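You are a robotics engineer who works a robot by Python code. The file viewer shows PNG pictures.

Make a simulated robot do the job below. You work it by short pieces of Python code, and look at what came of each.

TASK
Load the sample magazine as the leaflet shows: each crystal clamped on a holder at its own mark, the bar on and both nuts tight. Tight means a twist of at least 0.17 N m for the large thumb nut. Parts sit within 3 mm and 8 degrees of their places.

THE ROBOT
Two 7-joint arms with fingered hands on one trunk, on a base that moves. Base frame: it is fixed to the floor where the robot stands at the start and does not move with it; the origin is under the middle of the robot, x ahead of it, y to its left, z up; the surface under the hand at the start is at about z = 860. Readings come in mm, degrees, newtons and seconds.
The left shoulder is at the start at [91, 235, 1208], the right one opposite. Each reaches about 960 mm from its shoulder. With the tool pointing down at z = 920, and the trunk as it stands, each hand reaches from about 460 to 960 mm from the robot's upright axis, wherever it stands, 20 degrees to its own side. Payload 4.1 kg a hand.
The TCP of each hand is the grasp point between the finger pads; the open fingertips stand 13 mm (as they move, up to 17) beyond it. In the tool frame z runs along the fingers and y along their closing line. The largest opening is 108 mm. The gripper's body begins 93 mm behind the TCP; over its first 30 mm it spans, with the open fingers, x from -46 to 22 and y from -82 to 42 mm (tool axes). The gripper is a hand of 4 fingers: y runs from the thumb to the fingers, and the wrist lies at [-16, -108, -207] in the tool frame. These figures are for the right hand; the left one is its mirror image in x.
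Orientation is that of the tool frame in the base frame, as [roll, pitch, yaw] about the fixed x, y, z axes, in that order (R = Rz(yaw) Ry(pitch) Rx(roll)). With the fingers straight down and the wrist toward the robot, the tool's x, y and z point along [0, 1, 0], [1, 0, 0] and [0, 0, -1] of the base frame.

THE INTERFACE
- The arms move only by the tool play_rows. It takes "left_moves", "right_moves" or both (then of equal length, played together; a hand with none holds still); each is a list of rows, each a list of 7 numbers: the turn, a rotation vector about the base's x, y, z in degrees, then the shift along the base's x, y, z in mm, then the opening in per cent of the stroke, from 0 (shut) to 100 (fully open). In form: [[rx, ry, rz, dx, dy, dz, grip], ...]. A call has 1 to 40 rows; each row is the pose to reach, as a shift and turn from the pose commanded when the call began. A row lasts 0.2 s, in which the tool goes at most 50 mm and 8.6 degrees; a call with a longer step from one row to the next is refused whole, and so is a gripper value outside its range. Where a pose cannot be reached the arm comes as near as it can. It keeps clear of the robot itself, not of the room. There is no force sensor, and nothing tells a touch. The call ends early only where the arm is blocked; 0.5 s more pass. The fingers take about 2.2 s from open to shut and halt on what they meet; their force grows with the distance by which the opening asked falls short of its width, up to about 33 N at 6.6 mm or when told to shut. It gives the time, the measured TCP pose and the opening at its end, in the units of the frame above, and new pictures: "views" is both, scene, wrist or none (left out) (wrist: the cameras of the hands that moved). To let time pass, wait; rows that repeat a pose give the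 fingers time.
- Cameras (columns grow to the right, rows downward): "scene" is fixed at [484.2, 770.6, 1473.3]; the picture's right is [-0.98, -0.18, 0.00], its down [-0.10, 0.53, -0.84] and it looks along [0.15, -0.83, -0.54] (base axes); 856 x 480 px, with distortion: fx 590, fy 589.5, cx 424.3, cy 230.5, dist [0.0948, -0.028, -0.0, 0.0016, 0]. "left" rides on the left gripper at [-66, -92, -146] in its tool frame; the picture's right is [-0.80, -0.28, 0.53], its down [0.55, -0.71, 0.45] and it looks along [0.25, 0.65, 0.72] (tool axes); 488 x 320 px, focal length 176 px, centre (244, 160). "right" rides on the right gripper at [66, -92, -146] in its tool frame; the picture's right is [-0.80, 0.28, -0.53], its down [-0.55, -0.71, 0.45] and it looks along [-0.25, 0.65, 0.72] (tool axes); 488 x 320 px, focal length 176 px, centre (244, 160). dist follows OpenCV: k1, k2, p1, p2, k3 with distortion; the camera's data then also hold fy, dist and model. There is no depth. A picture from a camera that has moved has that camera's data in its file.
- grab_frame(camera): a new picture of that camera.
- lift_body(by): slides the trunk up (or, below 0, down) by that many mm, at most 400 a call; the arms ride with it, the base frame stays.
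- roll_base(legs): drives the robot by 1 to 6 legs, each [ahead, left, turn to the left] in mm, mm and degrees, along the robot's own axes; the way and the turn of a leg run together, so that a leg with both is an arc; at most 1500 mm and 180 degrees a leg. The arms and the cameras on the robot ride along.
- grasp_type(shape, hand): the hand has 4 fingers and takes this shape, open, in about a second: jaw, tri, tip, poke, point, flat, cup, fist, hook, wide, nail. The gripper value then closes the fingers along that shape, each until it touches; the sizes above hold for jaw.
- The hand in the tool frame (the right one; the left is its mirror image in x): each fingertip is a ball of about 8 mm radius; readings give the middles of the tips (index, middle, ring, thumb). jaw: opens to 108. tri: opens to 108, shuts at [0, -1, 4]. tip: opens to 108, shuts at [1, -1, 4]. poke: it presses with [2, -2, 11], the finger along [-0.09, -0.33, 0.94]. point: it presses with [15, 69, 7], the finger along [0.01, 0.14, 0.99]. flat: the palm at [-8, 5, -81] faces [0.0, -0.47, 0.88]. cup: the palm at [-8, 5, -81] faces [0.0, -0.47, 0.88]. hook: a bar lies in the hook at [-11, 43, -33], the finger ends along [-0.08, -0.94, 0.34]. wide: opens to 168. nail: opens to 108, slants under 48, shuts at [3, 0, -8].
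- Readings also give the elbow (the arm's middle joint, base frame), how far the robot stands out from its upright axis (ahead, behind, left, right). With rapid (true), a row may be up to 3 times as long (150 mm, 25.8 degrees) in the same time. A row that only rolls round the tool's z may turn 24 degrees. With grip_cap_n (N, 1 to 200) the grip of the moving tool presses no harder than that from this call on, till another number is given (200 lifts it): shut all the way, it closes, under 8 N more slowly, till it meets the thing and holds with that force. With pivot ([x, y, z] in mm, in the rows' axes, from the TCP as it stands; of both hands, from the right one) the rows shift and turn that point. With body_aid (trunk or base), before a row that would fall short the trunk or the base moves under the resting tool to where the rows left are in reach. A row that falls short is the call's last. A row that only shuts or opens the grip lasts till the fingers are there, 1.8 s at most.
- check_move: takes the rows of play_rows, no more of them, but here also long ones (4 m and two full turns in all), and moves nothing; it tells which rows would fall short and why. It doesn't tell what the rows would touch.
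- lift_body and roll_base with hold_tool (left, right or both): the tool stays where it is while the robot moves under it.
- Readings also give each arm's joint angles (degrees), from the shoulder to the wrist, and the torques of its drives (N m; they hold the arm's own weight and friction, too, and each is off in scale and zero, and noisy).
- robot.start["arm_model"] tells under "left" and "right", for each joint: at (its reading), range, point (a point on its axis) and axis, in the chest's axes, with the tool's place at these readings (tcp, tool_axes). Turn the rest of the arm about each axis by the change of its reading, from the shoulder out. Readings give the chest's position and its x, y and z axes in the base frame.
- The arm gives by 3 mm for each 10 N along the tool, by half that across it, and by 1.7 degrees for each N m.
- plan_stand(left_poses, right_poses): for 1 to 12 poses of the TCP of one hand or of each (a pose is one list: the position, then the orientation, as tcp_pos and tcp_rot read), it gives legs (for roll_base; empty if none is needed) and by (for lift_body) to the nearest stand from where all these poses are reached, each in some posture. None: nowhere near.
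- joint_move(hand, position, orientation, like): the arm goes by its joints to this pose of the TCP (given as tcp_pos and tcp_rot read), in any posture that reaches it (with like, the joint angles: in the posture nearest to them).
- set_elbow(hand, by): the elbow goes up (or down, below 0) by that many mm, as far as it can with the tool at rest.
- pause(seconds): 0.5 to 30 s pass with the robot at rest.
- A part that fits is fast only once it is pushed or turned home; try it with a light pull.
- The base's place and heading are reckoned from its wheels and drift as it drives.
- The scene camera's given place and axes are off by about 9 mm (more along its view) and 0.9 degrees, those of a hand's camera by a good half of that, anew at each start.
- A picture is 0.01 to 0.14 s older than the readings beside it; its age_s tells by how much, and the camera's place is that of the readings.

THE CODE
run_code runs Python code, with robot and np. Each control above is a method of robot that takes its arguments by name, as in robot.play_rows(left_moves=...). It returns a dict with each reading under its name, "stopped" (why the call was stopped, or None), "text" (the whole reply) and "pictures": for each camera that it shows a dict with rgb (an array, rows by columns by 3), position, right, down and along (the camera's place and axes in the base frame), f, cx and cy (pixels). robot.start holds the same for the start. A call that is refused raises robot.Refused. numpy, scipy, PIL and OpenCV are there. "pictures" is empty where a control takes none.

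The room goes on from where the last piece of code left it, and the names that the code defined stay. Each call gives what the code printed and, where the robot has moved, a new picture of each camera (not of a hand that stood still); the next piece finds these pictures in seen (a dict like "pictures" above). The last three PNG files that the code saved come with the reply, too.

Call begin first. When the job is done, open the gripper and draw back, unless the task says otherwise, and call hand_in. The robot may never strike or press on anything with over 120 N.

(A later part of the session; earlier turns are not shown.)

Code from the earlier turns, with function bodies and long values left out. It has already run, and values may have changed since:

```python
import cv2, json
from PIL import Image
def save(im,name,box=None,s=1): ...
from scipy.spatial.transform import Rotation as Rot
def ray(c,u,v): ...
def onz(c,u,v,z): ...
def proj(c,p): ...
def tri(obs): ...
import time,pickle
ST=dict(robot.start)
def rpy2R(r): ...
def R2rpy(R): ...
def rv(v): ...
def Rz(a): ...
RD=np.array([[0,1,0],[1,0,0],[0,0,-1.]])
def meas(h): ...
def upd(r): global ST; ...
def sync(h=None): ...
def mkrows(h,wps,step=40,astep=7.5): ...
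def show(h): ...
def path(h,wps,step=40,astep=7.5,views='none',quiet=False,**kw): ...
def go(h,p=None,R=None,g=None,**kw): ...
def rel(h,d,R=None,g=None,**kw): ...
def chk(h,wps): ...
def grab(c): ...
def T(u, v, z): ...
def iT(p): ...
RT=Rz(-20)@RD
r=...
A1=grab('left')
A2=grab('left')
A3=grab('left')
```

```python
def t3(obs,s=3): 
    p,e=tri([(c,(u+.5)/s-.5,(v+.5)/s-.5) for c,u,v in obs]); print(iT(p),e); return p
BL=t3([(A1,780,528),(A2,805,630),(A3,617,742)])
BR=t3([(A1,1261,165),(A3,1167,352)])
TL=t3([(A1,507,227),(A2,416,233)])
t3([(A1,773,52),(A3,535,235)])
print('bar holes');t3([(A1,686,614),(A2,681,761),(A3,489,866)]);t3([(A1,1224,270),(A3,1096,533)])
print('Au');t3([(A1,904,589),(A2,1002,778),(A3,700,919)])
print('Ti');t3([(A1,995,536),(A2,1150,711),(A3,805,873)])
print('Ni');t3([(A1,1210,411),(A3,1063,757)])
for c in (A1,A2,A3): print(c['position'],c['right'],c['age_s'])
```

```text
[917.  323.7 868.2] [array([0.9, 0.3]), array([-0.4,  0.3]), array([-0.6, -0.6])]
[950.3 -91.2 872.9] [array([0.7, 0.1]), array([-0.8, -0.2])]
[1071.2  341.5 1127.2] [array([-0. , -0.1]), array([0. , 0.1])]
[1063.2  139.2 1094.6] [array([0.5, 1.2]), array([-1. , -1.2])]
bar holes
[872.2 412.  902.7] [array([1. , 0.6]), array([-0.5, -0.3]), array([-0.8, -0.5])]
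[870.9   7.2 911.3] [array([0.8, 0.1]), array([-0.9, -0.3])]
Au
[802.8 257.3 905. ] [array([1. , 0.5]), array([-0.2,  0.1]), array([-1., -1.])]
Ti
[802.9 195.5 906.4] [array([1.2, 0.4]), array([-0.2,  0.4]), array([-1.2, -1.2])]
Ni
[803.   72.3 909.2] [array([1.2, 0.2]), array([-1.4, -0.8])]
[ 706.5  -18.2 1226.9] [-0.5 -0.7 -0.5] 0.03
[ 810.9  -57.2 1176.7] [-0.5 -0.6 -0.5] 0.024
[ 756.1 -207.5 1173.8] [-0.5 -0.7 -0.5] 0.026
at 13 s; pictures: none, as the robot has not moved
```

```python
ex=(BR-BL)/np.linalg.norm(BR-BL); ey=TL-BL; ey-=ex*(ex@ey); ey/=np.linalg.norm(ey); en=np.cross(ex,ey)
print(iT(en),np.linalg.norm(BR-BL),np.linalg.norm(TL-BL))
def rect(c,o,ax,ay,x0,x1,y0,y1,s):
    xs=np.arange(x0,x1,1/s); ys=np.arange(y1,y0,-1/s)
    X,Y=np.meshgrid(xs,ys); Pp=o+X[...,None]*ax+Y[...,None]*ay
    uv=proj(c,Pp.reshape(-1,3)).reshape(X.shape+(2,)).astype(np.float32)
    return cv2.remap(c['rgb'],uv[...,0],uv[...,1],cv2.INTER_CUBIC)
def LP(a,b,n): return BL+a*ex+b*ey+n*en
Rv=Rz(15)@RT
LV=[]
for a,b in [(215,190),(115,190),(15,170),(15,90),(150,85)]:
    p=LP(a,b,55); print(iT(p))
    chk('left',[(p,Rv)])
```

```text
[-0.9 -0.1  0.5] 416.23910375843747 301.9805384234263
[ 984.3  115.6 1061.9]
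left hand would fall short: row 1, 2 (row 1: the arm is stretched; short by 35.0 mm and 5.0 degrees; no clear posture reaches the last pose from here; it does with the base 200.0 mm ahead and 0.0 to the left; with body_aid the robot looks for a place from which the rows are in reach)
left fingertips at the last pose, as now bent (base frame): [[970.0, -240.0, 1058.0], [959.0, -216.0, 1064.0], [971.0, -201.0, 1063.0], [968.0, -231.0, 1064.0]]
[ 976.3  215.3 1060.7]
left hand would fall short: row 1, 2 (row 1: the arm is stretched; short by 28.0 mm and 3.0 degrees; no clear posture reaches the last pose from here; it does with the base 200.0 mm ahead and 0.0 to the left; with body_aid the robot looks for a place from which the rows are in reach)
left fingertips at the last pose, as now bent (base frame): [[997.0, -143.0, 1057.0], [986.0, -119.0, 1062.0], [997.0, -104.0, 1061.0], [995.0, -134.0, 1062.0]]
[ 958.1  313.9 1042.4]
left hand would fall short: row 2, 3 (row 2: the arm is stretched; short by 19.0 mm and 1.0 degrees; no clear posture reaches the last pose from here; it does with the base 100.0 mm ahead and 0.0 to the left; it does with the tool turned by [-3.0, -30.0, 0.0] degrees about the base axes; with body_aid the robot looks for a place from which the rows are in reach)
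left fingertips at the last pose, as now bent (base frame): [[1013.0, -44.0, 1038.0], [1002.0, -20.0, 1044.0], [1014.0, -5.0, 1043.0], [1011.0, -35.0, 1044.0]]
[917.1 309.8 973.8]
every row is in reach
left fingertips at the last pose, as now bent (base frame): [[974.0, -34.0, 970.0], [963.0, -10.0, 976.0], [974.0, 5.0, 975.0], [971.0, -25.0, 976.0]]
[925.4 175.  971.1]
left hand would fall short: row 1 (row 1: the arm is stretched; short by 42.0 mm and 7.0 degrees; no clear posture reaches the last pose from here; it does with the base 100.0 mm ahead and 0.0 to the left; it does with the tool turned by [-23.0, -19.0, 0.0] degrees about the base axes; with body_aid the robot looks for a place from which the rows are in reach)
left fingertips at the last pose, as now bent (base frame): [[935.0, -164.0, 967.0], [924.0, -140.0, 973.0], [936.0, -125.0, 972.0], [933.0, -155.0, 973.0]]
at 15 s; pictures: scene
```

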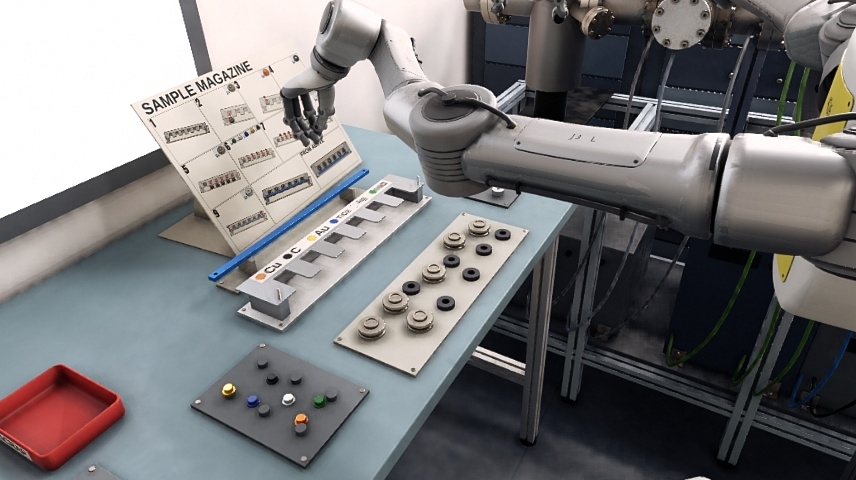

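```python
vv=T(0,1,0); uu=T(1,0,0); zz=np.array([0,0,1.])
Rv=rv(-15*vv)@RT
W=[LP(190,160,60),LP(70,160,55),LP(20,80,55),LP(170,70,55)]
r=chk('left',[(p,Rv) for p in W])
if 'every row' in r['text']:
    for p in W:
        go('left',p,Rv); LV.append(grab('left'))
    save(rect(LV[0],BL,ex,ey,200,420,110,290,6),'a.png')
    save(rect(LV[1],BL,ex,ey,90,310,110,290,6),'b.png')
    save(np.vstack([rect(LV[2],BL,ex,ey,0,240,0,110,6),rect(LV[3],BL,ex,ey,180,420,0,110,6)]),'c.png')
```

```text
left hand would fall short: row 1 (row 1: the arm is stretched; short by 29.0 mm and 5.0 degrees; another posture of the arm reaches the last pose; with body_aid the robot looks for a place from which the rows are in reach)
left fingertips at the last pose, as now bent (base frame): [[920.0, -183.0, 956.0], [915.0, -156.0, 959.0], [929.0, -145.0, 960.0], [919.0, -173.0, 961.0]]
at 15 s; pictures: scene
```

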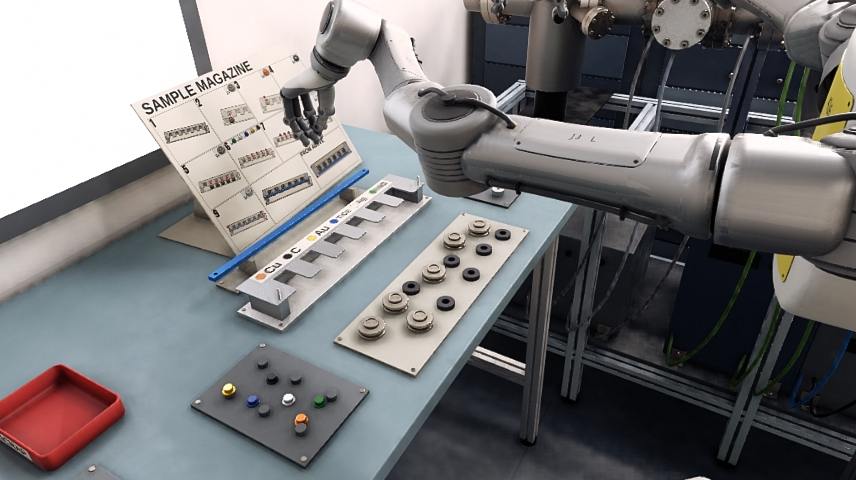

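```python
AM=robot.start['arm_model']
def fk(h,q,chest=None):
    m=AM[h]; R=np.eye(3); t=np.zeros(3); pts=[]
    for i in range(7):
        a=np.array(m['axis'][i]);p=np.array(m['point'][i]); Ri=rv(a/np.linalg.norm(a)*(q[i]-m['at'][i]))
        pts.append(R@p+t)
        t=t+R@(p-Ri@p); R=R@Ri
    p=R@np.array(m['tcp'])+t; Rt=R@np.array(m['tool_axes']).T
    cp,cR=(np.array(ST['chest position']),np.array(ST['chest axes']).T) if chest is None else chest
    return cR@p+cp,cR@Rt,np.array([cR@x+cp for x in pts])
p,R,pts=fk('left',ST['left_joint angles']); print(p,R2rpy(R),meas('left')[0],ST['left_tcp_rot']); print(np.array([iT(x) for x in pts]), ST['chest axes'],ST['chest position'])
for p in W: print(iT(p)); chk('left',[(p,Rv)])
```

```text
[ 858.6 -175.8 1031.6] [180.   -0.3  69.9] [ 863.2 -177.2 1028.1] [-179.9, -0.2, 69.9]
[[  71.1  289.4 1195.5]
 [  92.9  357.1 1214.4]
 [ 207.2  357.1 1202.6]
 [ 474.4  326.3 1182.1]
 [ 568.3  268.5 1185.6]
 [ 758.8  143.8 1238.6]
 [ 791.8  144.  1194.6]] [[0.9392, -0.3432, -0.0049], [0.3433, 0.9392, 0.0028], [0.0036, -0.0043, 1.0]] [47.7, 113.5, 1194.9]
[ 962.7  138.7 1038.4]
left hand would fall short: row 1 (row 1: the arm is stretched; short by 29.0 mm and 5.0 degrees; no clear posture reaches the last pose from here; it does with the base 100.0 mm ahead and 0.0 to the left; with body_aid the robot looks for a place from which the rows are in reach)
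left fingertips at the last pose, as now bent (base frame): [[955.0, -212.0, 1036.0], [950.0, -186.0, 1039.0], [965.0, -174.0, 1040.0], [954.0, -202.0, 1041.0]]
[ 957.3  258.6 1034.5]
every row is in reach
left fingertips at the last pose, as now bent (base frame): [[991.0, -98.0, 1032.0], [986.0, -71.0, 1035.0], [1001.0, -60.0, 1036.0], [990.0, -88.0, 1037.0]]
[912.4 304.4 965.3]
every row is in reach
left fingertips at the last pose, as now bent (base frame): [[965.0, -39.0, 963.0], [959.0, -13.0, 965.0], [974.0, -1.0, 967.0], [964.0, -29.0, 968.0]]
[919.3 154.3 958.4]
every row is in reach
left fingertips at the last pose, as now bent (base frame): [[920.0, -183.0, 956.0], [915.0, -156.0, 959.0], [929.0, -145.0, 960.0], [919.0, -173.0, 961.0]]
at 15 s; pictures: scene
```

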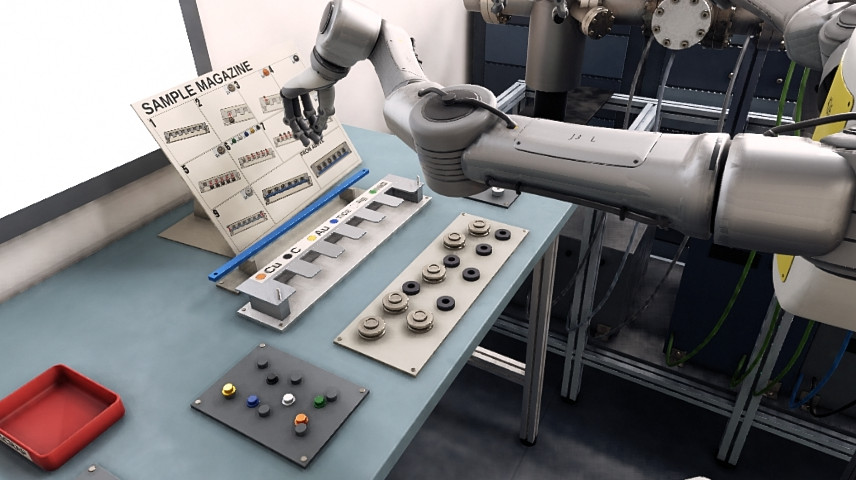

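```python
W=[LP(150,150,75),LP(70,160,55),LP(20,80,55),LP(170,70,55)]
LV=[]
for p in W:
    go('left',p,Rv); LV.append(grab('left'))
save(rect(LV[0],BL,ex,ey,200,420,110,290,6),'a.png')
save(rect(LV[1],BL,ex,ey,90,310,110,290,6),'b.png')
save(np.vstack([rect(LV[2],BL,ex,ey,0,240,0,110,6),rect(LV[3],BL,ex,ey,180,420,0,110,6)]),'c.png')
```

```text
left t=16 pos [ 945.1 -155.1 1037.2] rpy [165.   -0.2  69.9] err [-0.2  0.5  0.1] aerr [ 0.2 -0.1 -0.1] open 0.0 stopped None
left t=18 pos [ 988.1  -84.4 1035. ] rpy [165.   -0.2  69.8] err [0.  0.  0.5] aerr [ 0.2 -0.1 -0.2] open 0.0 stopped None
left t=20 pos [960.5 -25.3 966.4] rpy [165.   -0.2  69.9] err [-1.   0.8  1.1] aerr [ 0.2 -0.1 -0.1] open 0.0 stopped None
left t=21 pos [ 917.4 -168.1  960.3] rpy [165.   -0.1  69.8] err [0.7 1.3 1.9] aerr [ 0.1 -0.  -0.2] open 0.0 stopped None
at 21 s; pictures: scene, left, a.png, b.png, c.png
```

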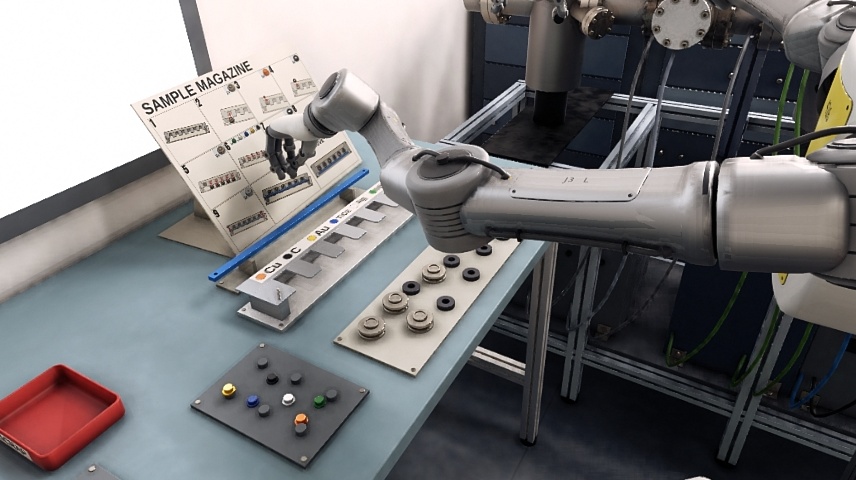

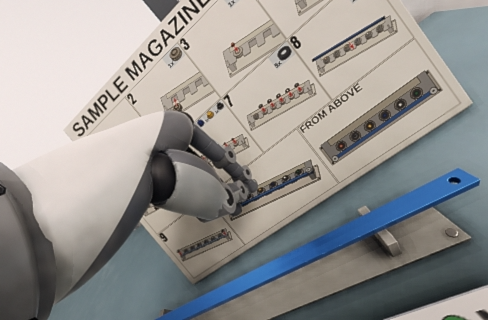

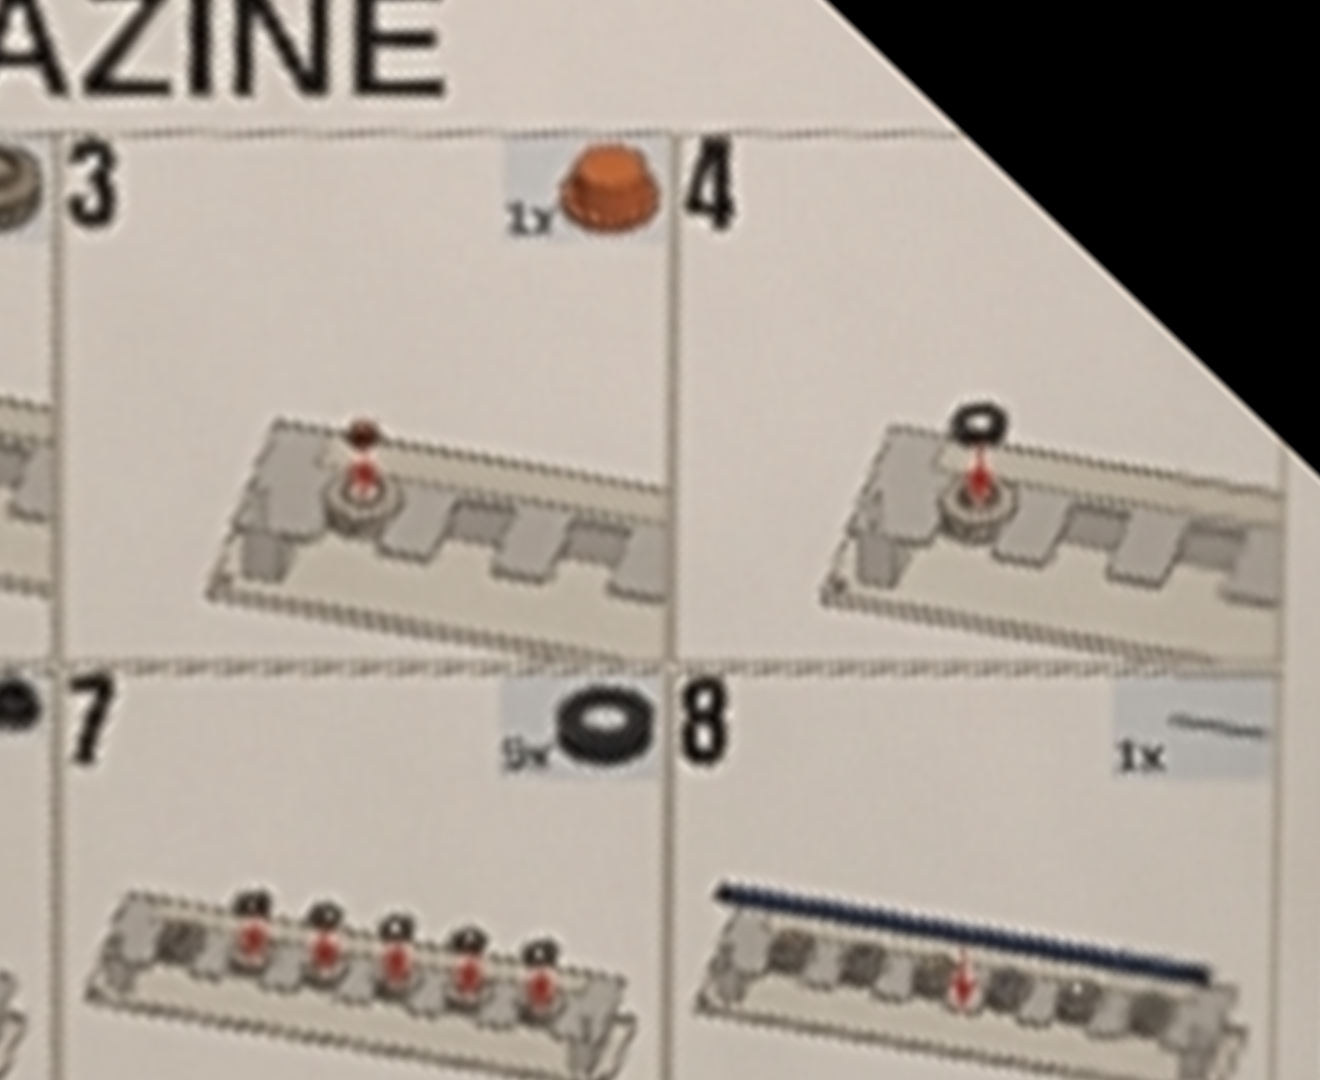

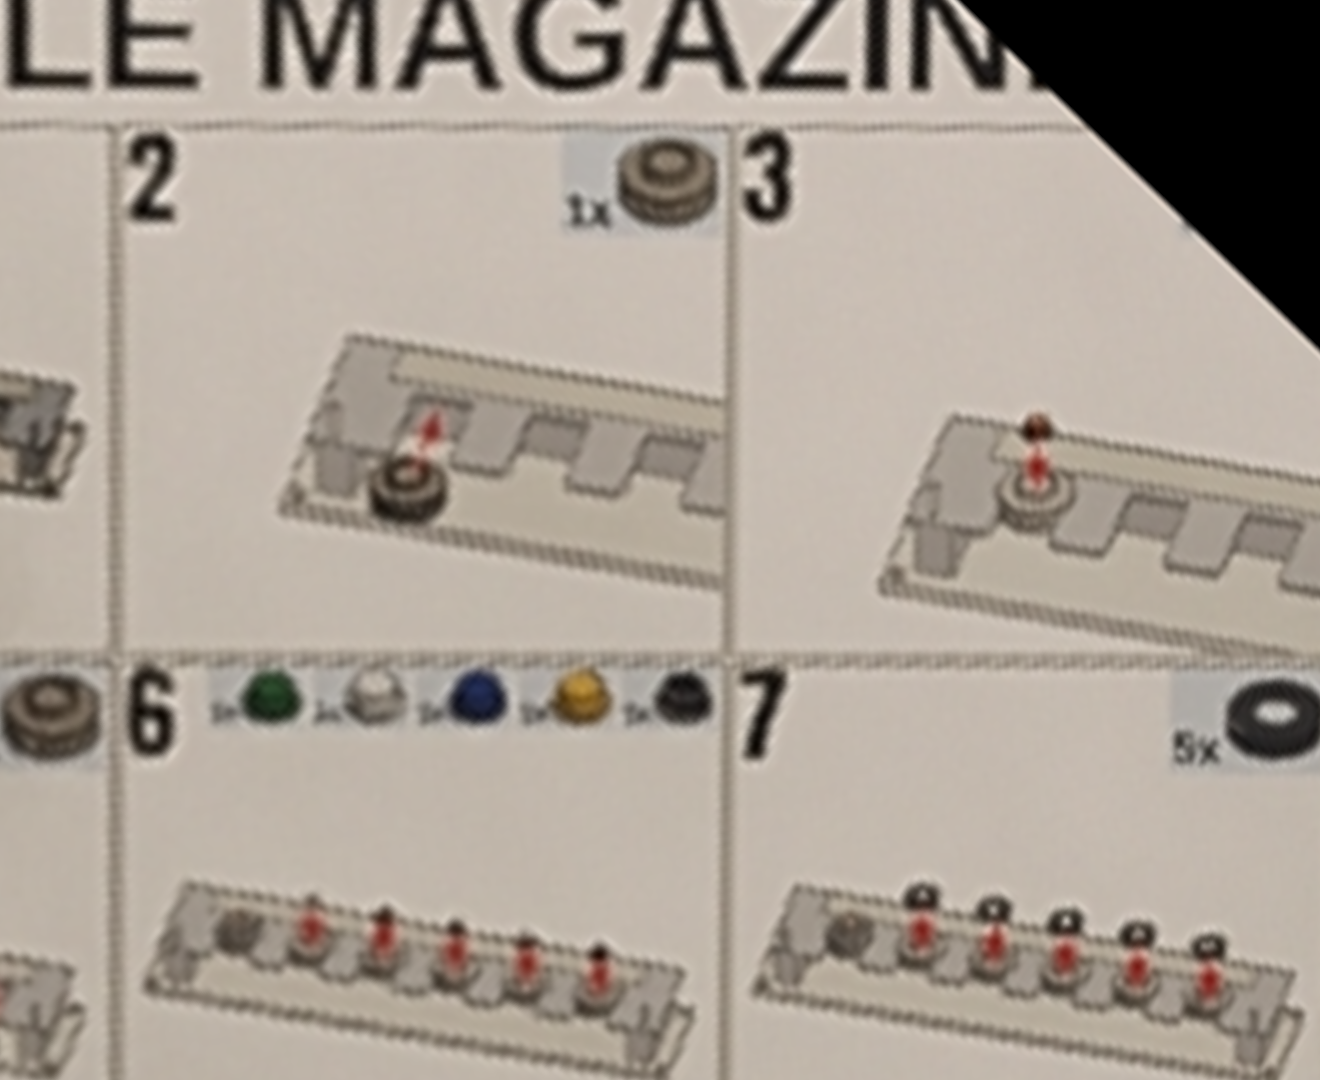

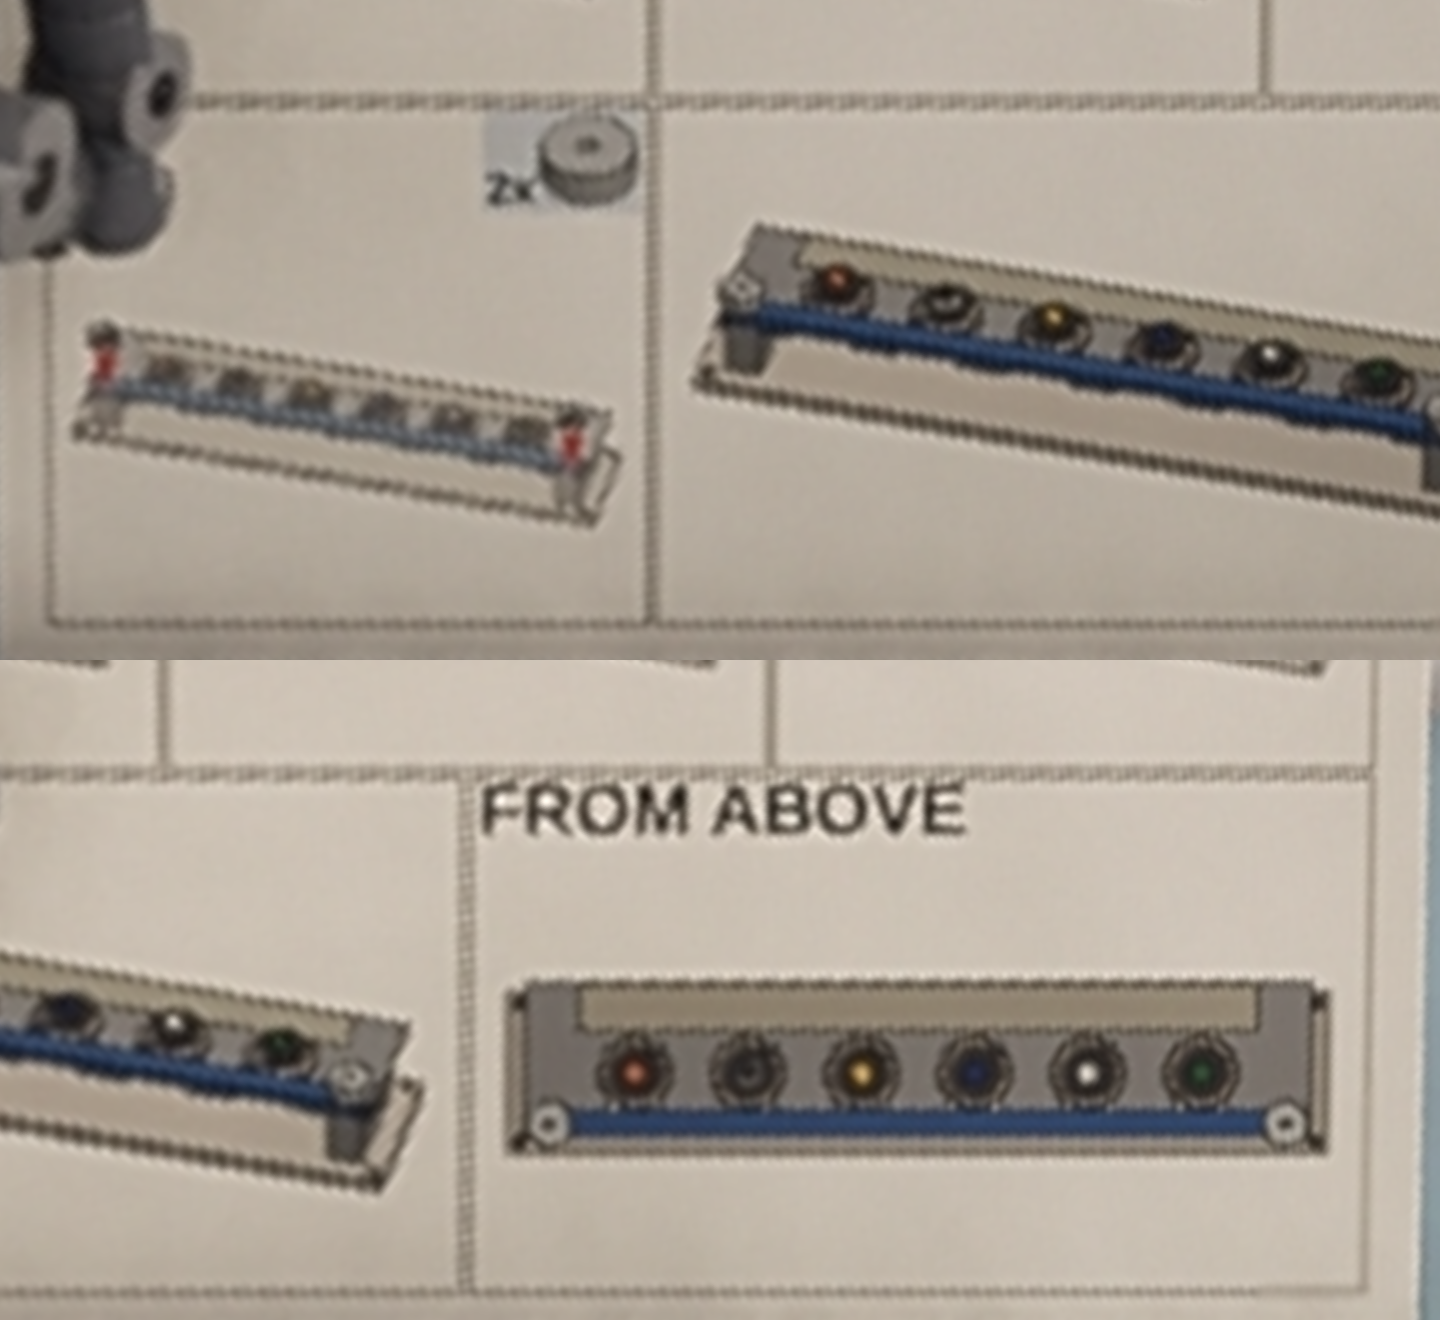

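```python
def OR(yaw=0,tilt=0,roll=0):
    # yaw about z relative to table-square; tilt>0: fingers point forward; roll>0: fingers point to the left
    return Rz(-20+yaw)@rv([roll,0,0])@rv([0,-tilt,0])@RD
def shot(h):
    r=robot.grab_frame(camera=h); upd(r); c=dict(r['pictures'][h]); c['tp'],c['tR']=meas(h); c['hand']=h; c['open']=ST[h+'_opening']; return c
def ok(h,wps):
    rows,_=mkrows(h,wps,step=40,astep=7.5)
    r=robot.check_move(**{h+'_moves':rows[:40]})
    g='every row is in reach' in r['text']
    if not g: print(r['text'].split('\n')[0])
    return g
CV=[]
go('left',T(850,150,1000),OR())
views=[(800,100,970,0,0,0),(800,200,970,-25,0,0),(800,300,965,0,10,0),(800,420,965,20,0,0),(780,440,980,-30,0,0),(740,330,1020,0,-10,0),(760,260,980,-45,15,0),(760,250,980,10,25,15),(720,200,1000,-15,10,-20)]
for u,v,z,y,t,ro in views:
    if ok('left',[(T(u,v,z),OR(y,t,ro))]):
        go('left',T(u,v,z),OR(y,t,ro)); CV.append(shot('left')); print(ST['left_joint angles'])
def mont(ims,name,nc=3,s=1):
    ims=[(i['rgb'] if isinstance(i,dict) else i) for i in ims]
    while len(ims)%nc: ims.append(np.zeros_like(ims[0]))
    save(np.vstack([np.hstack(ims[i:i+nc]) for i in range(0,len(ims),nc)]),name,s=s)
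mont(CV,'a.png')
c=CV[0]; print(c['tR'].T@(c['position']-c['tp']), np.round(c['tR'].T@np.array([c['right'],c['down'],c['along']]).T,4).tolist())
c=CV[3]; print(c['tR'].T@(c['position']-c['tp']), np.round(c['tR'].T@np.array([c['right'],c['down'],c['along']]).T,4).tolist())
```

```text
left t=22 pos [ 850.9 -149.2 1001.2] rpy [179.7  -0.2  70.2] err [0.9 0.6 1.2] aerr [ 0.1 -0.4  0.2] open 0.0 stopped None
left t=23 pos [ 785.2 -178.2  971.5] rpy [179.7  -0.3  70.2] err [-0.8  1.4  1.5] aerr [ 0.2 -0.4  0.2] open 0.0 stopped None
[74.6, 19.2, -61.0, 72.6, 39.3, -79.4, 65.6]
left t=24 pos [817.9 -84.3 971.7] rpy [179.9  -0.1  45.2] err [-2.3  1.4  1.7] aerr [ 0.  -0.1  0.2] open 0.0 stopped None
[69.5, 35.1, -57.3, 82.5, 54.7, -66.0, 35.1]
left t=26 pos [854.8  10.  965.2] rpy [169.8   0.4  69.9] err [0.4 1.7 0.2] aerr [-0.4 -0.1 -0.1] open 0.0 stopped None
[59.5, 42.7, -54.8, 93.3, 31.6, -70.4, 61.9]
left t=28 pos [895.8 121.7 967.1] rpy [179.8   0.   90. ] err [0.4 0.6 2.1] aerr [ 0.  -0.2 -0. ] open 0.0 stopped None
[60.2, 47.1, -50.8, 86.0, 40.1, -81.0, 65.8]
left t=30 pos [883.2 147.5 980.6] rpy [179.5   0.1  39.9] err [-0.2  0.8  0.6] aerr [-0.4 -0.2 -0.1] open 0.0 stopped None
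[59.4, 56.9, -46.2, 84.9, 74.7, -61.9, 5.7]
left t=31 pos [ 807.6   59.2 1022.1] rpy [-170.3   -0.2   70.2] err [-0.6  2.2  2.1] aerr [ 0.1 -0.4  0.2] open 0.0 stopped None
[68.4, 49.1, -52.7, 95.8, 59.7, -86.5, 55.7]
left t=33 pos [804.9 -15.6 981.4] rpy [164.9  -0.3  25.2] err [1.8 0.  1.4] aerr [ 0.  -0.3  0.2] open 0.0 stopped None
[57.7, 50.0, -50.1, 97.8, 65.7, -47.1, 11.5]
left t=35 pos [798.6 -24.3 980.5] rpy [154.8 -14.8  79.9] err [-1.1  0.7  0.5] aerr [-0.2 -0.2 -0.2] open 0.0 stopped None
[55.6, 30.2, -56.9, 98.3, 0.1, -91.5, 64.3]
left t=38 pos [ 744.1  -56.9 1000.2] rpy [169.7  20.1  54.9] err [-0.9  1.4  0.2] aerr [-0.2 -0.2  0. ] open 0.0 stopped None
[48.7, 36.0, -36.3, 107.7, 40.7, -70.4, 54.3]
[ -65.7  -90.6 -146.2] [[-0.7994, 0.5476, 0.2473], [-0.2831, -0.7063, 0.6489], [0.5299, 0.4487, 0.7195]]
[ -65.6  -90.6 -145.3] [[-0.797, 0.5502, 0.2491], [-0.2832, -0.7048, 0.6504], [0.5334, 0.4478, 0.7176]]
at 38 s; pictures: scene, left, a.png
```

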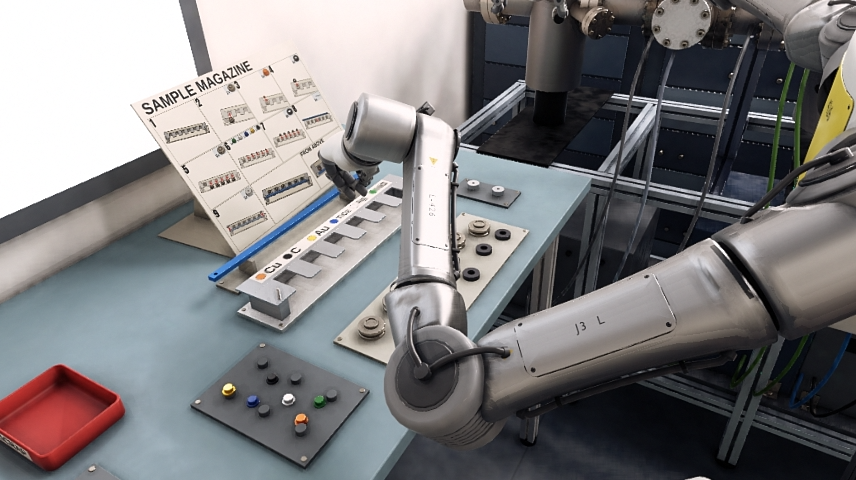

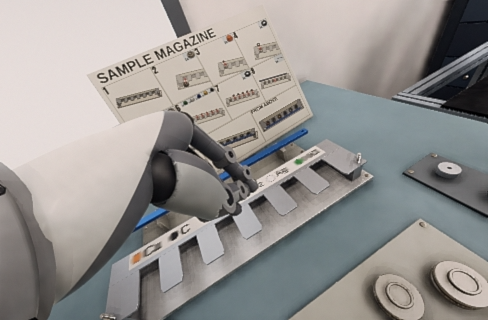

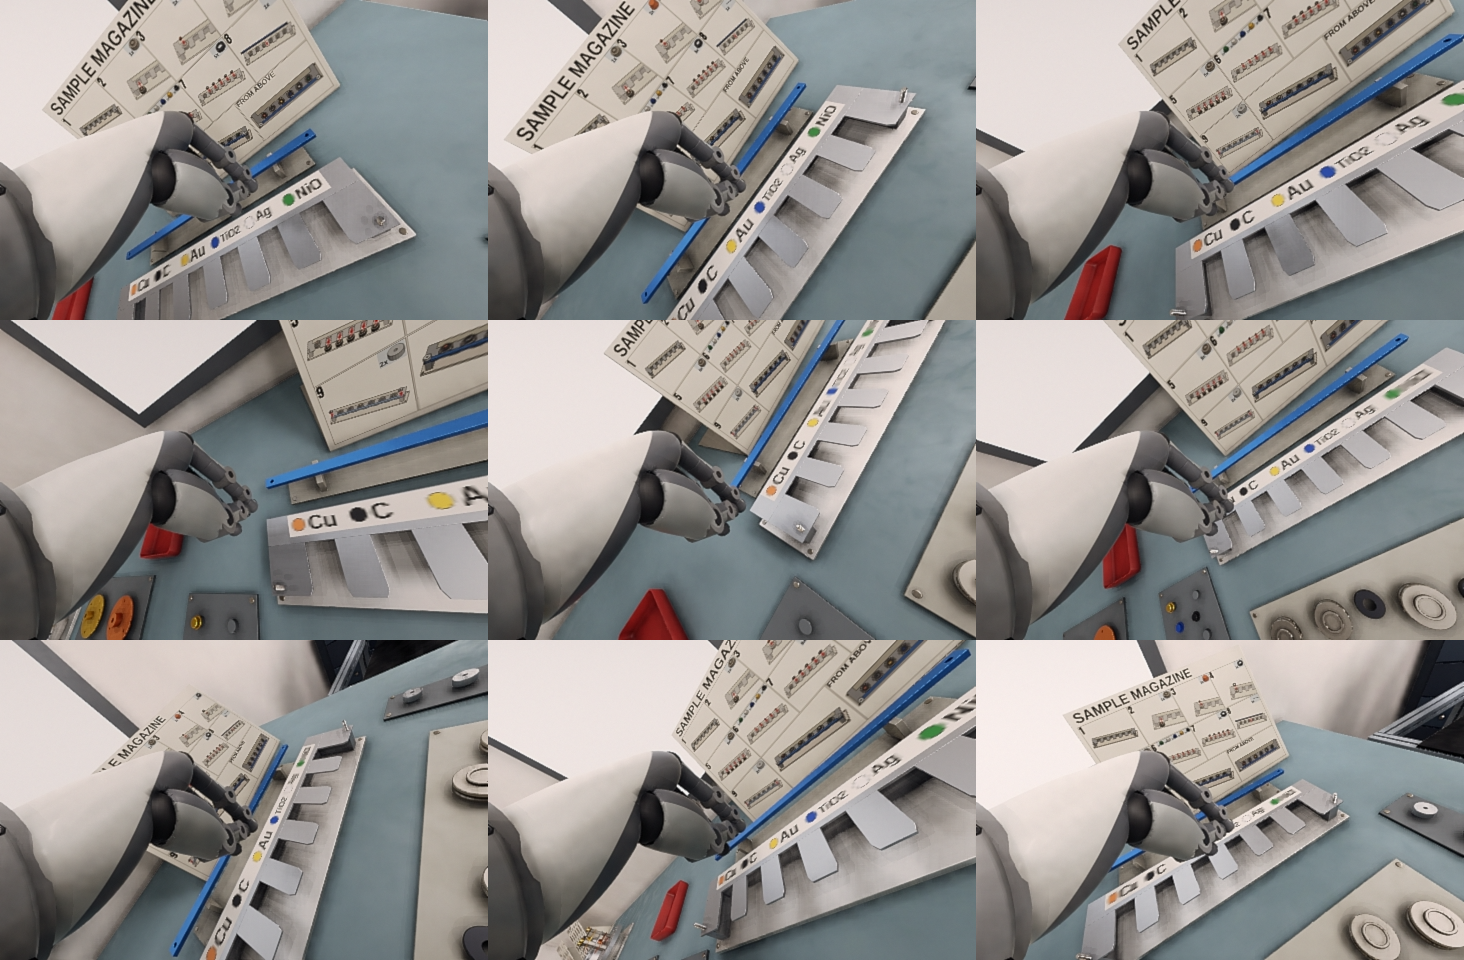

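```python
print(iT(ST['left_elbow']))
views=[(660,150,990,0,0,0),(650,260,980,-20,0,0),(660,360,970,0,0,0),(650,440,970,-25,0,0),(690,560,960,0,0,0),(640,600,960,-25,0,0),(680,540,970,30,0,0)]
n0=len(CV)
for u,v,z,y,t,ro in views:
    if ok('left',[(T(u,v,z),OR(y,t,ro))]):
        go('left',T(u,v,z),OR(y,t,ro)); CV.append(shot('left')); print(ST['left_joint angles'],iT(ST['left_elbow']))
mont(CV[n0:],'a.png')
```

```text
[ 380.5  532.1 1017.4]
left t=39 pos [671.3 -83.9 992.4] rpy [179.9   0.2  70.1] err [-0.2  0.9  2.4] aerr [-0.2 -0.   0.1] open 0.0 stopped None
[59.6, 26.4, -49.6, 109.9, 31.7, -103.4, 70.7] [ 430.   451.4 1048.4]
left t=41 pos [698.8  22.6 979.8] rpy [-180.     0.1   50. ] err [-0.9  0.6 -0.2] aerr [-0.1  0.1  0. ] open 0.0 stopped None
[50.1, 43.9, -41.5, 118.8, 44.6, -86.7, 47.0] [ 368.9  571.5 1048.1]
left t=42 pos [742.1 113.1 971.1] rpy [-180.     0.3   69.9] err [-1.2  0.5  1.1] aerr [-0.3  0.1 -0.1] open 0.0 stopped None
[44.0, 49.6, -36.9, 118.6, 39.2, -90.7, 57.4] [ 332.   611.5 1042.6]
left t=44 pos [760.3 191.6 970.6] rpy [179.9   0.2  44.9] err [-1.   0.4  0.6] aerr [-0.2  0.1 -0.1] open 0.0 stopped None
[37.6, 63.3, -29.0, 115.5, 61.9, -71.0, 24.3] [ 276.7  680.6 1086.3]
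left t=45 pos [840.5 292.8 959.9] rpy [179.8   0.   70.2] err [ 0.6  2.6 -0.1] aerr [-0.1 -0.2  0.2] open 0.0 stopped None
[35.4, 65.0, -26.7, 103.7, 53.0, -71.5, 36.2] [ 260.5  685.6 1085.9]
left t=47 pos [806.6 346.7 960.8] rpy [179.8   0.   45. ] err [-0.   1.8  0.8] aerr [-0.1 -0.1  0. ] open 0.0 stopped None
[27.7, 74.2, -19.5, 102.8, 78.7, -62.5, 1.2] [ 209.1  719.8 1115.8]
left t=49 pos [823.3 277.1 971.5] rpy [179.8   0.  100.1] err [-0.4  2.2  1.5] aerr [ 0.  -0.2  0.1] open 0.0 stopped None
[39.1, 59.5, -30.9, 108.6, 37.0, -92.5, 69.4] [ 291.4  663.6 1068.1]
at 49 s; pictures: scene, left, a.png
```

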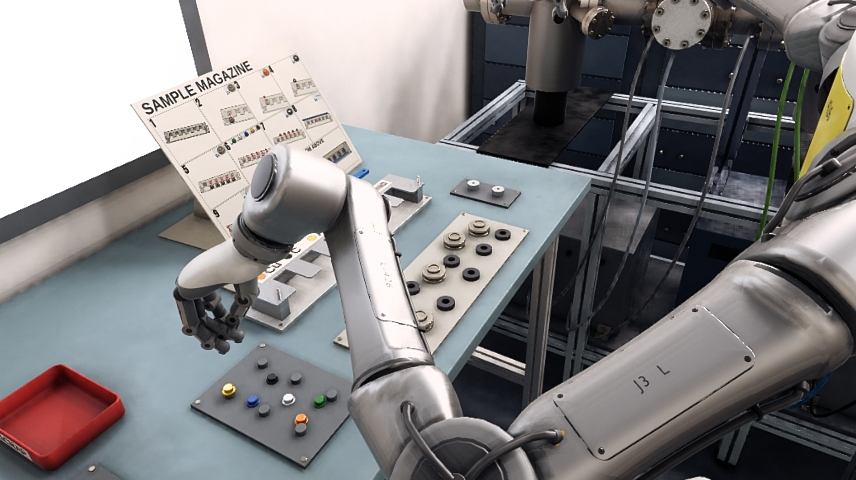

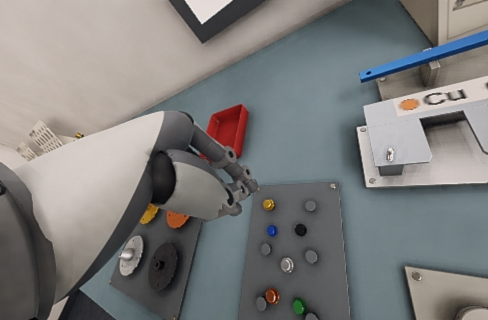

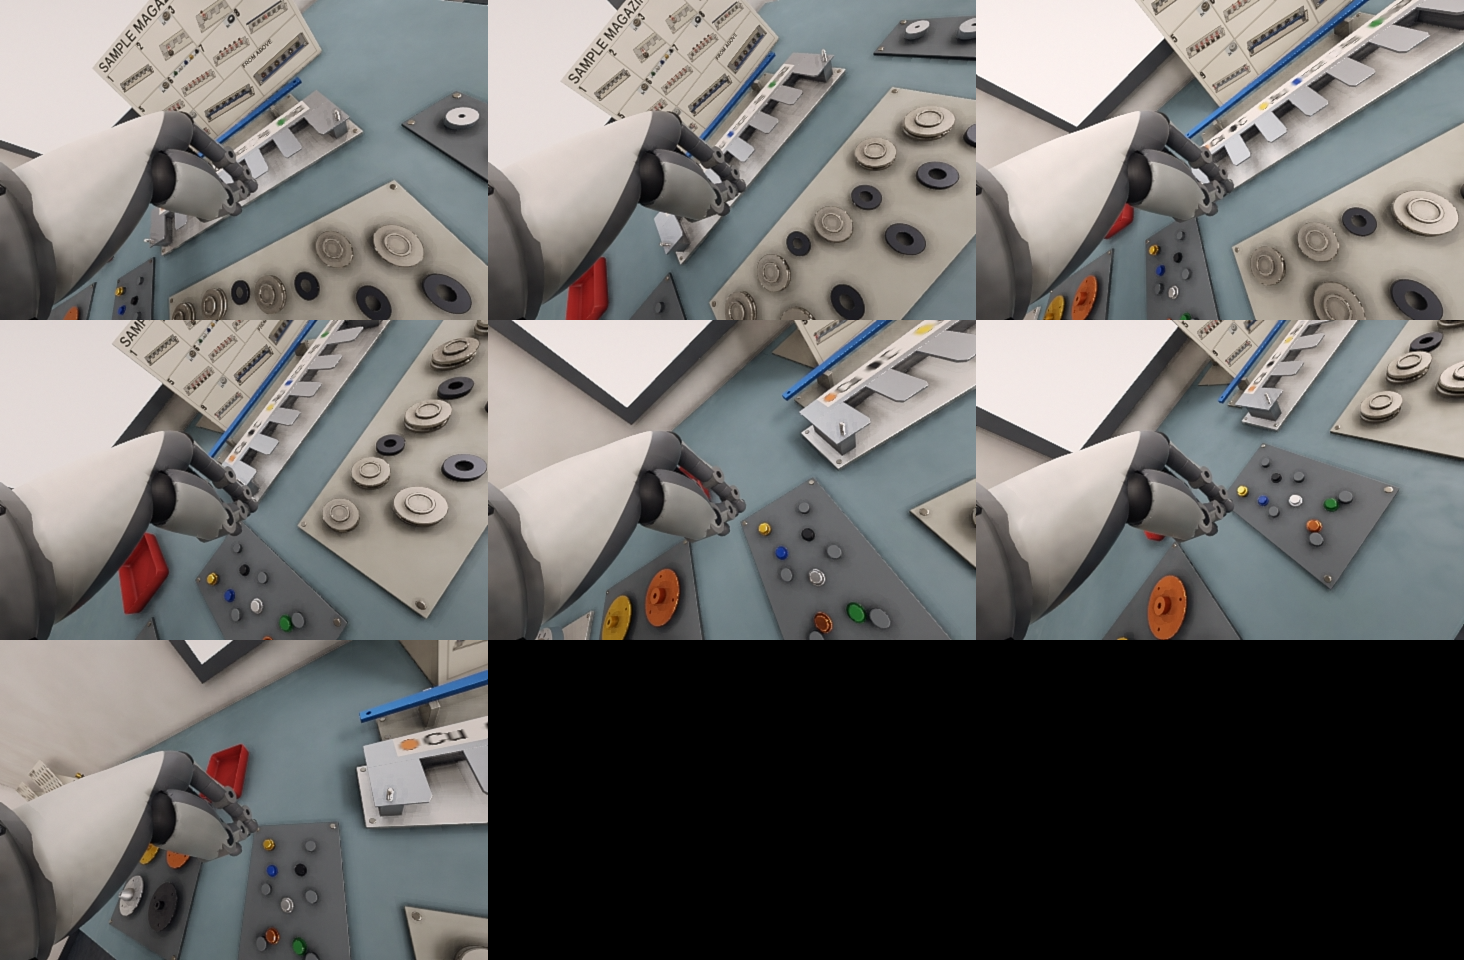

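```python
from scipy.optimize import least_squares
HP=np.array([(0,158),(50,138),(162,106),(198,110),(202,126),(242,148),(264,185),(252,207),(242,224),(205,228),(150,214),(58,305),(58,320),(0,320)],np.int32)
MASK=np.zeros((320,488),np.uint8); cv2.fillPoly(MASK,[HP],1)
def camR(c): return np.array([c['right'],c['down'],c['along']]).T
# nominal mount
M0={}
def nominal(h,cs):
    t=np.mean([c['tR'].T@(c['position']-c['tp']) for c in cs],0)
    R=Rot.from_matrix([c['tR'].T@camR(c) for c in cs]).mean().as_matrix(); M0[h]=(t,R)
nominal('left',CV); print(M0['left'][0], np.std([c['tR'].T@(c['position']-c['tp']) for c in CV],0), np.std([np.degrees(Rot.from_matrix(M0['left'][1].T@c['tR'].T@camR(c)).as_rotvec()) for c in CV],0).round(3).tolist())
CAL={'left':np.zeros(7)}
def toolpose(c,w=0.5):
    t,R=M0[c['hand']]
    Rc=Rot.from_matrix(camR(c)).as_matrix()@R.T; pc=np.array(c['position'])-Rc@t
    d=Rot.from_matrix(Rc@c['tR'].T).as_rotvec()
    return c['tp']*(1-w)+pc*w, Rot.from_rotvec(d*w).as_matrix()@c['tR']
WW=0.5
def cc(c,cal=None,w=None,dp=None):
    h=c['hand']; cal=CAL[h] if cal is None else cal
    p,R=toolpose(c,WW if w is None else w); t,Rm=M0[h]
    if dp is None: dp=c.get('dp')
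    if dp is not None: p=p+dp[:3]; R=rv(dp[3:])@R
    Rc=R@Rm@rv(cal[3:6])
    return dict(position=p+R@(t+cal[:3]),right=Rc[:,0],down=Rc[:,1],along=Rc[:,2],f=175.7+cal[6],cx=243.5,cy=159.5,rgb=c['rgb'],tp=p,tR=R)
def patch(k,X,ax,ay,r,s=3,mask=MASK):
    xs=np.arange(-r,r+1e-6,1/s); A,B=np.meshgrid(xs,-xs); Pp=X+A[...,None]*ax+B[...,None]*ay
    if (X-k['position'])@k['along']<30: return None
    uv=proj(k,Pp.reshape(-1,3)).reshape(A.shape+(2,)).astype(np.float32)
    H,Wd=k['rgb'].shape[:2]
    if uv[...,0].min()<0 or uv[...,1].min()<0 or uv[...,0].max()>Wd-1 or uv[...,1].max()>H-1: return None
    if mask is not None and Wd==488 and mask[uv[...,1].astype(int),uv[...,0].astype(int)].mean()>0.02: return None
    return cv2.remap(k['rgb'],uv[...,0],uv[...,1],cv2.INTER_CUBIC).astype(np.float32)
def res_of(k,X,ax,ay):
    J=np.array([proj(k,X+ax)-proj(k,X),proj(k,X+ay)-proj(k,X)]); return np.linalg.svd(J)[1][-1]
def match(k,X,ax,ay,ref,r,sr,s=3,mask=MASK):
    pt=patch(k,X,ax,ay,r+sr,s,mask)
    if pt is None: return None
    m=cv2.matchTemplate(cv2.GaussianBlur(pt,(0,0),1.5),cv2.GaussianBlur(ref,(0,0),1.5),cv2.TM_CCOEFF_NORMED)
    j,i=np.unravel_index(m.argmax(),m.shape)
    if min(i,j)==0 or i==m.shape[1]-1 or j==m.shape[0]-1: return None
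    di=.5*(m[j,i-1]-m[j,i+1])/(m[j,i-1]-2*m[j,i]+m[j,i+1]); dj=.5*(m[j-1,i]-m[j+1,i])/(m[j-1,i]-2*m[j,i]+m[j+1,i])
    Y=X+ax*((i+di)/s-sr)-ay*((j+dj)/s-sr)
    return proj(k,Y),m[j,i]
F=[]
for v in (380,318,257,195,133,72): F.append(dict(X=T(803,v,906),ax=-vv,ay=uu,r=9))
for v in (360,300,236,172,112,48): F.append(dict(X=T(803,v,906),ax=-vv,ay=uu,r=9))
for a,b in [(14,258),(112,258),(212,258),(312,258),(14,170),(112,170),(212,170),(312,170),(14,85),(98,85),(200,172),(298,172),(98,172),(200,260),(298,260),(140,172),(175,172),(280,85),(310,85),(40,283),(110,283),(190,283),(230,283),(270,42),(385,42),(130,55),(230,35),(160,205),(255,205),(355,205)]:
    F.append(dict(X=LP(a,b,0),ax=ex,ay=ey,r=12))
def track(F,CV,sr,thr=0.75,mask=MASK):
    K=[cc(c) for c in CV]; obs=[]
    for fi,f in enumerate(F):
        sc=[(res_of(k,f['X'],f['ax'],f['ay']) if patch(k,f['X'],f['ax'],f['ay'],f['r']+sr,1,mask) is not None else 0) for k in K]
        b=int(np.argmax(sc))
        if sc[b]==0: continue
        ref=patch(K[b],f['X'],f['ax'],f['ay'],f['r'],mask=mask); o=[]
        for ki,k in enumerate(K):
            if sc[ki]<0.33: continue
            m=match(k,f['X'],f['ax'],f['ay'],ref,f['r'],sr,mask=mask)
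            if m is not None and m[1]>thr: o.append((fi,ki,m[0]))
        if len(o)>=3: obs+=o
    return obs
from scipy.sparse import lil_matrix
def ba(F,CV,obs,w,sp=0.5,sa=0.1,h='left',apply=True,fixcal=False):
    nF,nV=len(F),len(CV); fi=np.array([o[0] for o in obs]); ki=np.array([o[1] for o in obs]); uv=np.array([o[2] for o in obs])
    X0=np.array([f['X'] for f in F]); TP=[toolpose(c,w) for c in CV]; tp=np.array([t[0] for t in TP]); tR=np.array([t[1] for t in TP]); t0,Rm=M0[h]; cal0=CAL[h].copy()
    def f(x,raw=False):
        cal=x[:7]; dp=x[7:7+6*nV].reshape(nV,6); X=x[7+6*nV:].reshape(nF,3)
        R=Rot.from_rotvec(np.radians(dp[:,3:])).as_matrix()@tR; Rc=R@Rm@rv(cal[3:6]); pc=tp+dp[:,:3]+R@(t0+cal[:3])
        q=np.einsum('nij,ni->nj',Rc[ki],X[fi]-pc[ki]); e=q[:,:2]/q[:,2:]*(175.7+cal[6])+[243.5,159.5]-uv
        if raw: return e
        e=e/0.25; n=np.linalg.norm(e,axis=1,keepdims=True); e=e*np.sqrt(np.log1p((n/2)**2)+1e-12)*2/(n+1e-6)
        return np.r_[e.ravel(),(cal-cal0)*1e3 if fixcal else cal/[5,5,5,.7,.7,.7,1],(dp/[sp,sp,sp,sa,sa,sa]).ravel(),((X-X0)/100).ravel()]
    x=np.r_[CAL[h],np.zeros(6*nV),X0.ravel()]
    s=least_squares(f,x,method='lm',max_nfev=40*len(x))
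    e=f(s.x,True); C=np.linalg.inv(s.jac.T@s.jac); dp=s.x[7:7+6*nV].reshape(nV,6)
    print('w',w,'n',len(obs),'cost %.0f'%s.cost,'med px %.2f'%np.median(np.linalg.norm(e,axis=1)),'cal',s.x[:7].round(2).tolist(),'sd',np.sqrt(np.diag(C)[:7]).round(2).tolist(),'dp',dp.std(0).round(2).tolist())
    if apply:
        CAL[h]=s.x[:7]
        for c,d in zip(CV,dp): c['dp']=d
        for f_,X in zip(F,s.x[7+6*nV:].reshape(nF,3)): f_['X']=X
    return s
t0=time.time()
obs=track(F,CV,8); ba(F,CV,obs,.5); print(time.time()-t0)
obs=track(F,CV,3)
for w in (0,1,.5): ba(F,CV,obs,w,apply=(w==.5))
for f in F[:12]: print(iT(f['X']))
```

```text
[ -65.8  -90.8 -146.4] [0.8 0.9 0.8] [0.085, 0.078, 0.088]
w 0.5 n 247 cost 26 med px 0.04 cal [-1.79, 0.04, 0.38, -0.24, 0.1, 0.8, 0.25] sd [0.61, 0.71, 0.93, 0.09, 0.09, 0.06, 0.4] dp [0.34, 0.25, 0.29, 0.03, 0.04, 0.04]
5.017782211303711
w 0 n 267 cost 35 med px 0.05 cal [-2.17, -0.52, 1.15, -0.19, 0.12, 0.79, 0.17] sd [0.58, 0.67, 0.87, 0.09, 0.09, 0.06, 0.34] dp [0.45, 0.31, 0.37, 0.04, 0.05, 0.06]
w 1 n 267 cost 40 med px 0.05 cal [-1.36, 0.84, -0.08, -0.3, 0.1, 0.8, 0.04] sd [0.58, 0.67, 0.87, 0.09, 0.09, 0.06, 0.33] dp [0.46, 0.43, 0.35, 0.05, 0.05, 0.05]
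w 0.5 n 267 cost 27 med px 0.04 cal [-1.76, 0.16, 0.53, -0.25, 0.11, 0.79, 0.1] sd [0.58, 0.67, 0.87, 0.09, 0.09, 0.06, 0.33] dp [0.36, 0.26, 0.3, 0.03, 0.04, 0.04]
[801.8 379.3 904.3]
[800.9 316.8 904.7]
[800.2 255.8 904.9]
[801.7 194.8 904.9]
[801.3 133.  904.6]
[801.6  70.5 905.1]
[801.4 358.9 904.5]
[800.7 298.6 904.8]
[802.2 235.9 904.9]
[801.5 171.9 904.7]
[800.9 112.3 904.6]
[803.  48. 906.]
at 49 s; pictures: none, as the robot has not moved
```

```python
from PIL import ImageDraw
def ortho(ks,u0,u1,v0,v1,z,s,mask=MASK,pw=4):
    us=np.arange(u1,u0,-1/s); vs=np.arange(v1,v0,-1/s); Vg,Ug=np.meshgrid(vs,us)
    Pp=Ug[...,None]*uu+Vg[...,None]*vv+z*zz; acc=np.zeros(Ug.shape+(3,)); ws=np.zeros(Ug.shape)+1e-12
    for k in ks:
        uv=proj(k,Pp.reshape(-1,3)).reshape(Ug.shape+(2,)).astype(np.float32); H,Wd=k['rgb'].shape[:2]
        d=Pp-k['position']; dep=d@k['along']; n=np.linalg.norm(d,axis=2)
        good=(uv[...,0]>0)&(uv[...,1]>0)&(uv[...,0]<Wd-1)&(uv[...,1]<H-1)&(dep>20)
        if Wd==488 and mask is not None: good&=cv2.remap(mask,uv[...,0],uv[...,1],cv2.INTER_NEAREST)==0
        w=good*(k['f']/np.maximum(dep,20)*np.abs(d[...,2])/n)**pw
        acc+=w[...,None]*cv2.remap(k['rgb'],uv[...,0],uv[...,1],cv2.INTER_CUBIC); ws+=w
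    return np.clip(acc/ws[...,None],0,255).astype(np.uint8)
def gridded(im,u0,u1,v0,v1,s,step=10,circ=(),lines=False):
    I=Image.fromarray(im); D=ImageDraw.Draw(I,'RGBA')
    for u in np.arange(np.ceil(u0/step)*step,u1,step):
        y=(u1-u)*s; D.line([(0,y),(I.width if lines else 8,y)],fill=(255,0,0,70 if lines else 255)); D.text((9,y-5),'%d'%u,fill=(255,0,0))
    for v in np.arange(np.ceil(v0/step)*step,v1,step):
        x=(v1-v)*s; D.line([(x,0),(x,I.height if lines else 8)],fill=(255,0,0,70 if lines else 255)); D.text((x-9,9),'%d'%v,fill=(255,0,0))
    for (u,v,r) in circ:
        x,y=(v1-v)*s,(u1-u)*s; D.ellipse([x-r*s,y-r*s,x+r*s,y+r*s],outline=(0,255,0,200))
    return np.array(I)
def top(ks,u0,u1,v0,v1,z,s,step=10,circ=(),mask=MASK,lines=False,gam=1):
    im=ortho(ks,u0,u1,v0,v1,z,s,mask)
    if gam!=1: im=(255*(im/255.)**gam).astype(np.uint8)
    return gridded(im,u0,u1,v0,v1,s,step,circ,lines)
K=[cc(c) for c in CV]
save(np.vstack([top(K[:9],710,825,210,440,904.5,6),top(K[:9],710,825,-10,220,904.5,6)]),'a.png')
save(top(K[9:13],480,660,-40,410,880,3.2),'b.png')
save(top(K[12:],520,730,440,610,872,6),'c.png')
```

```text
at 49 s; pictures: a.png, b.png, c.png
```

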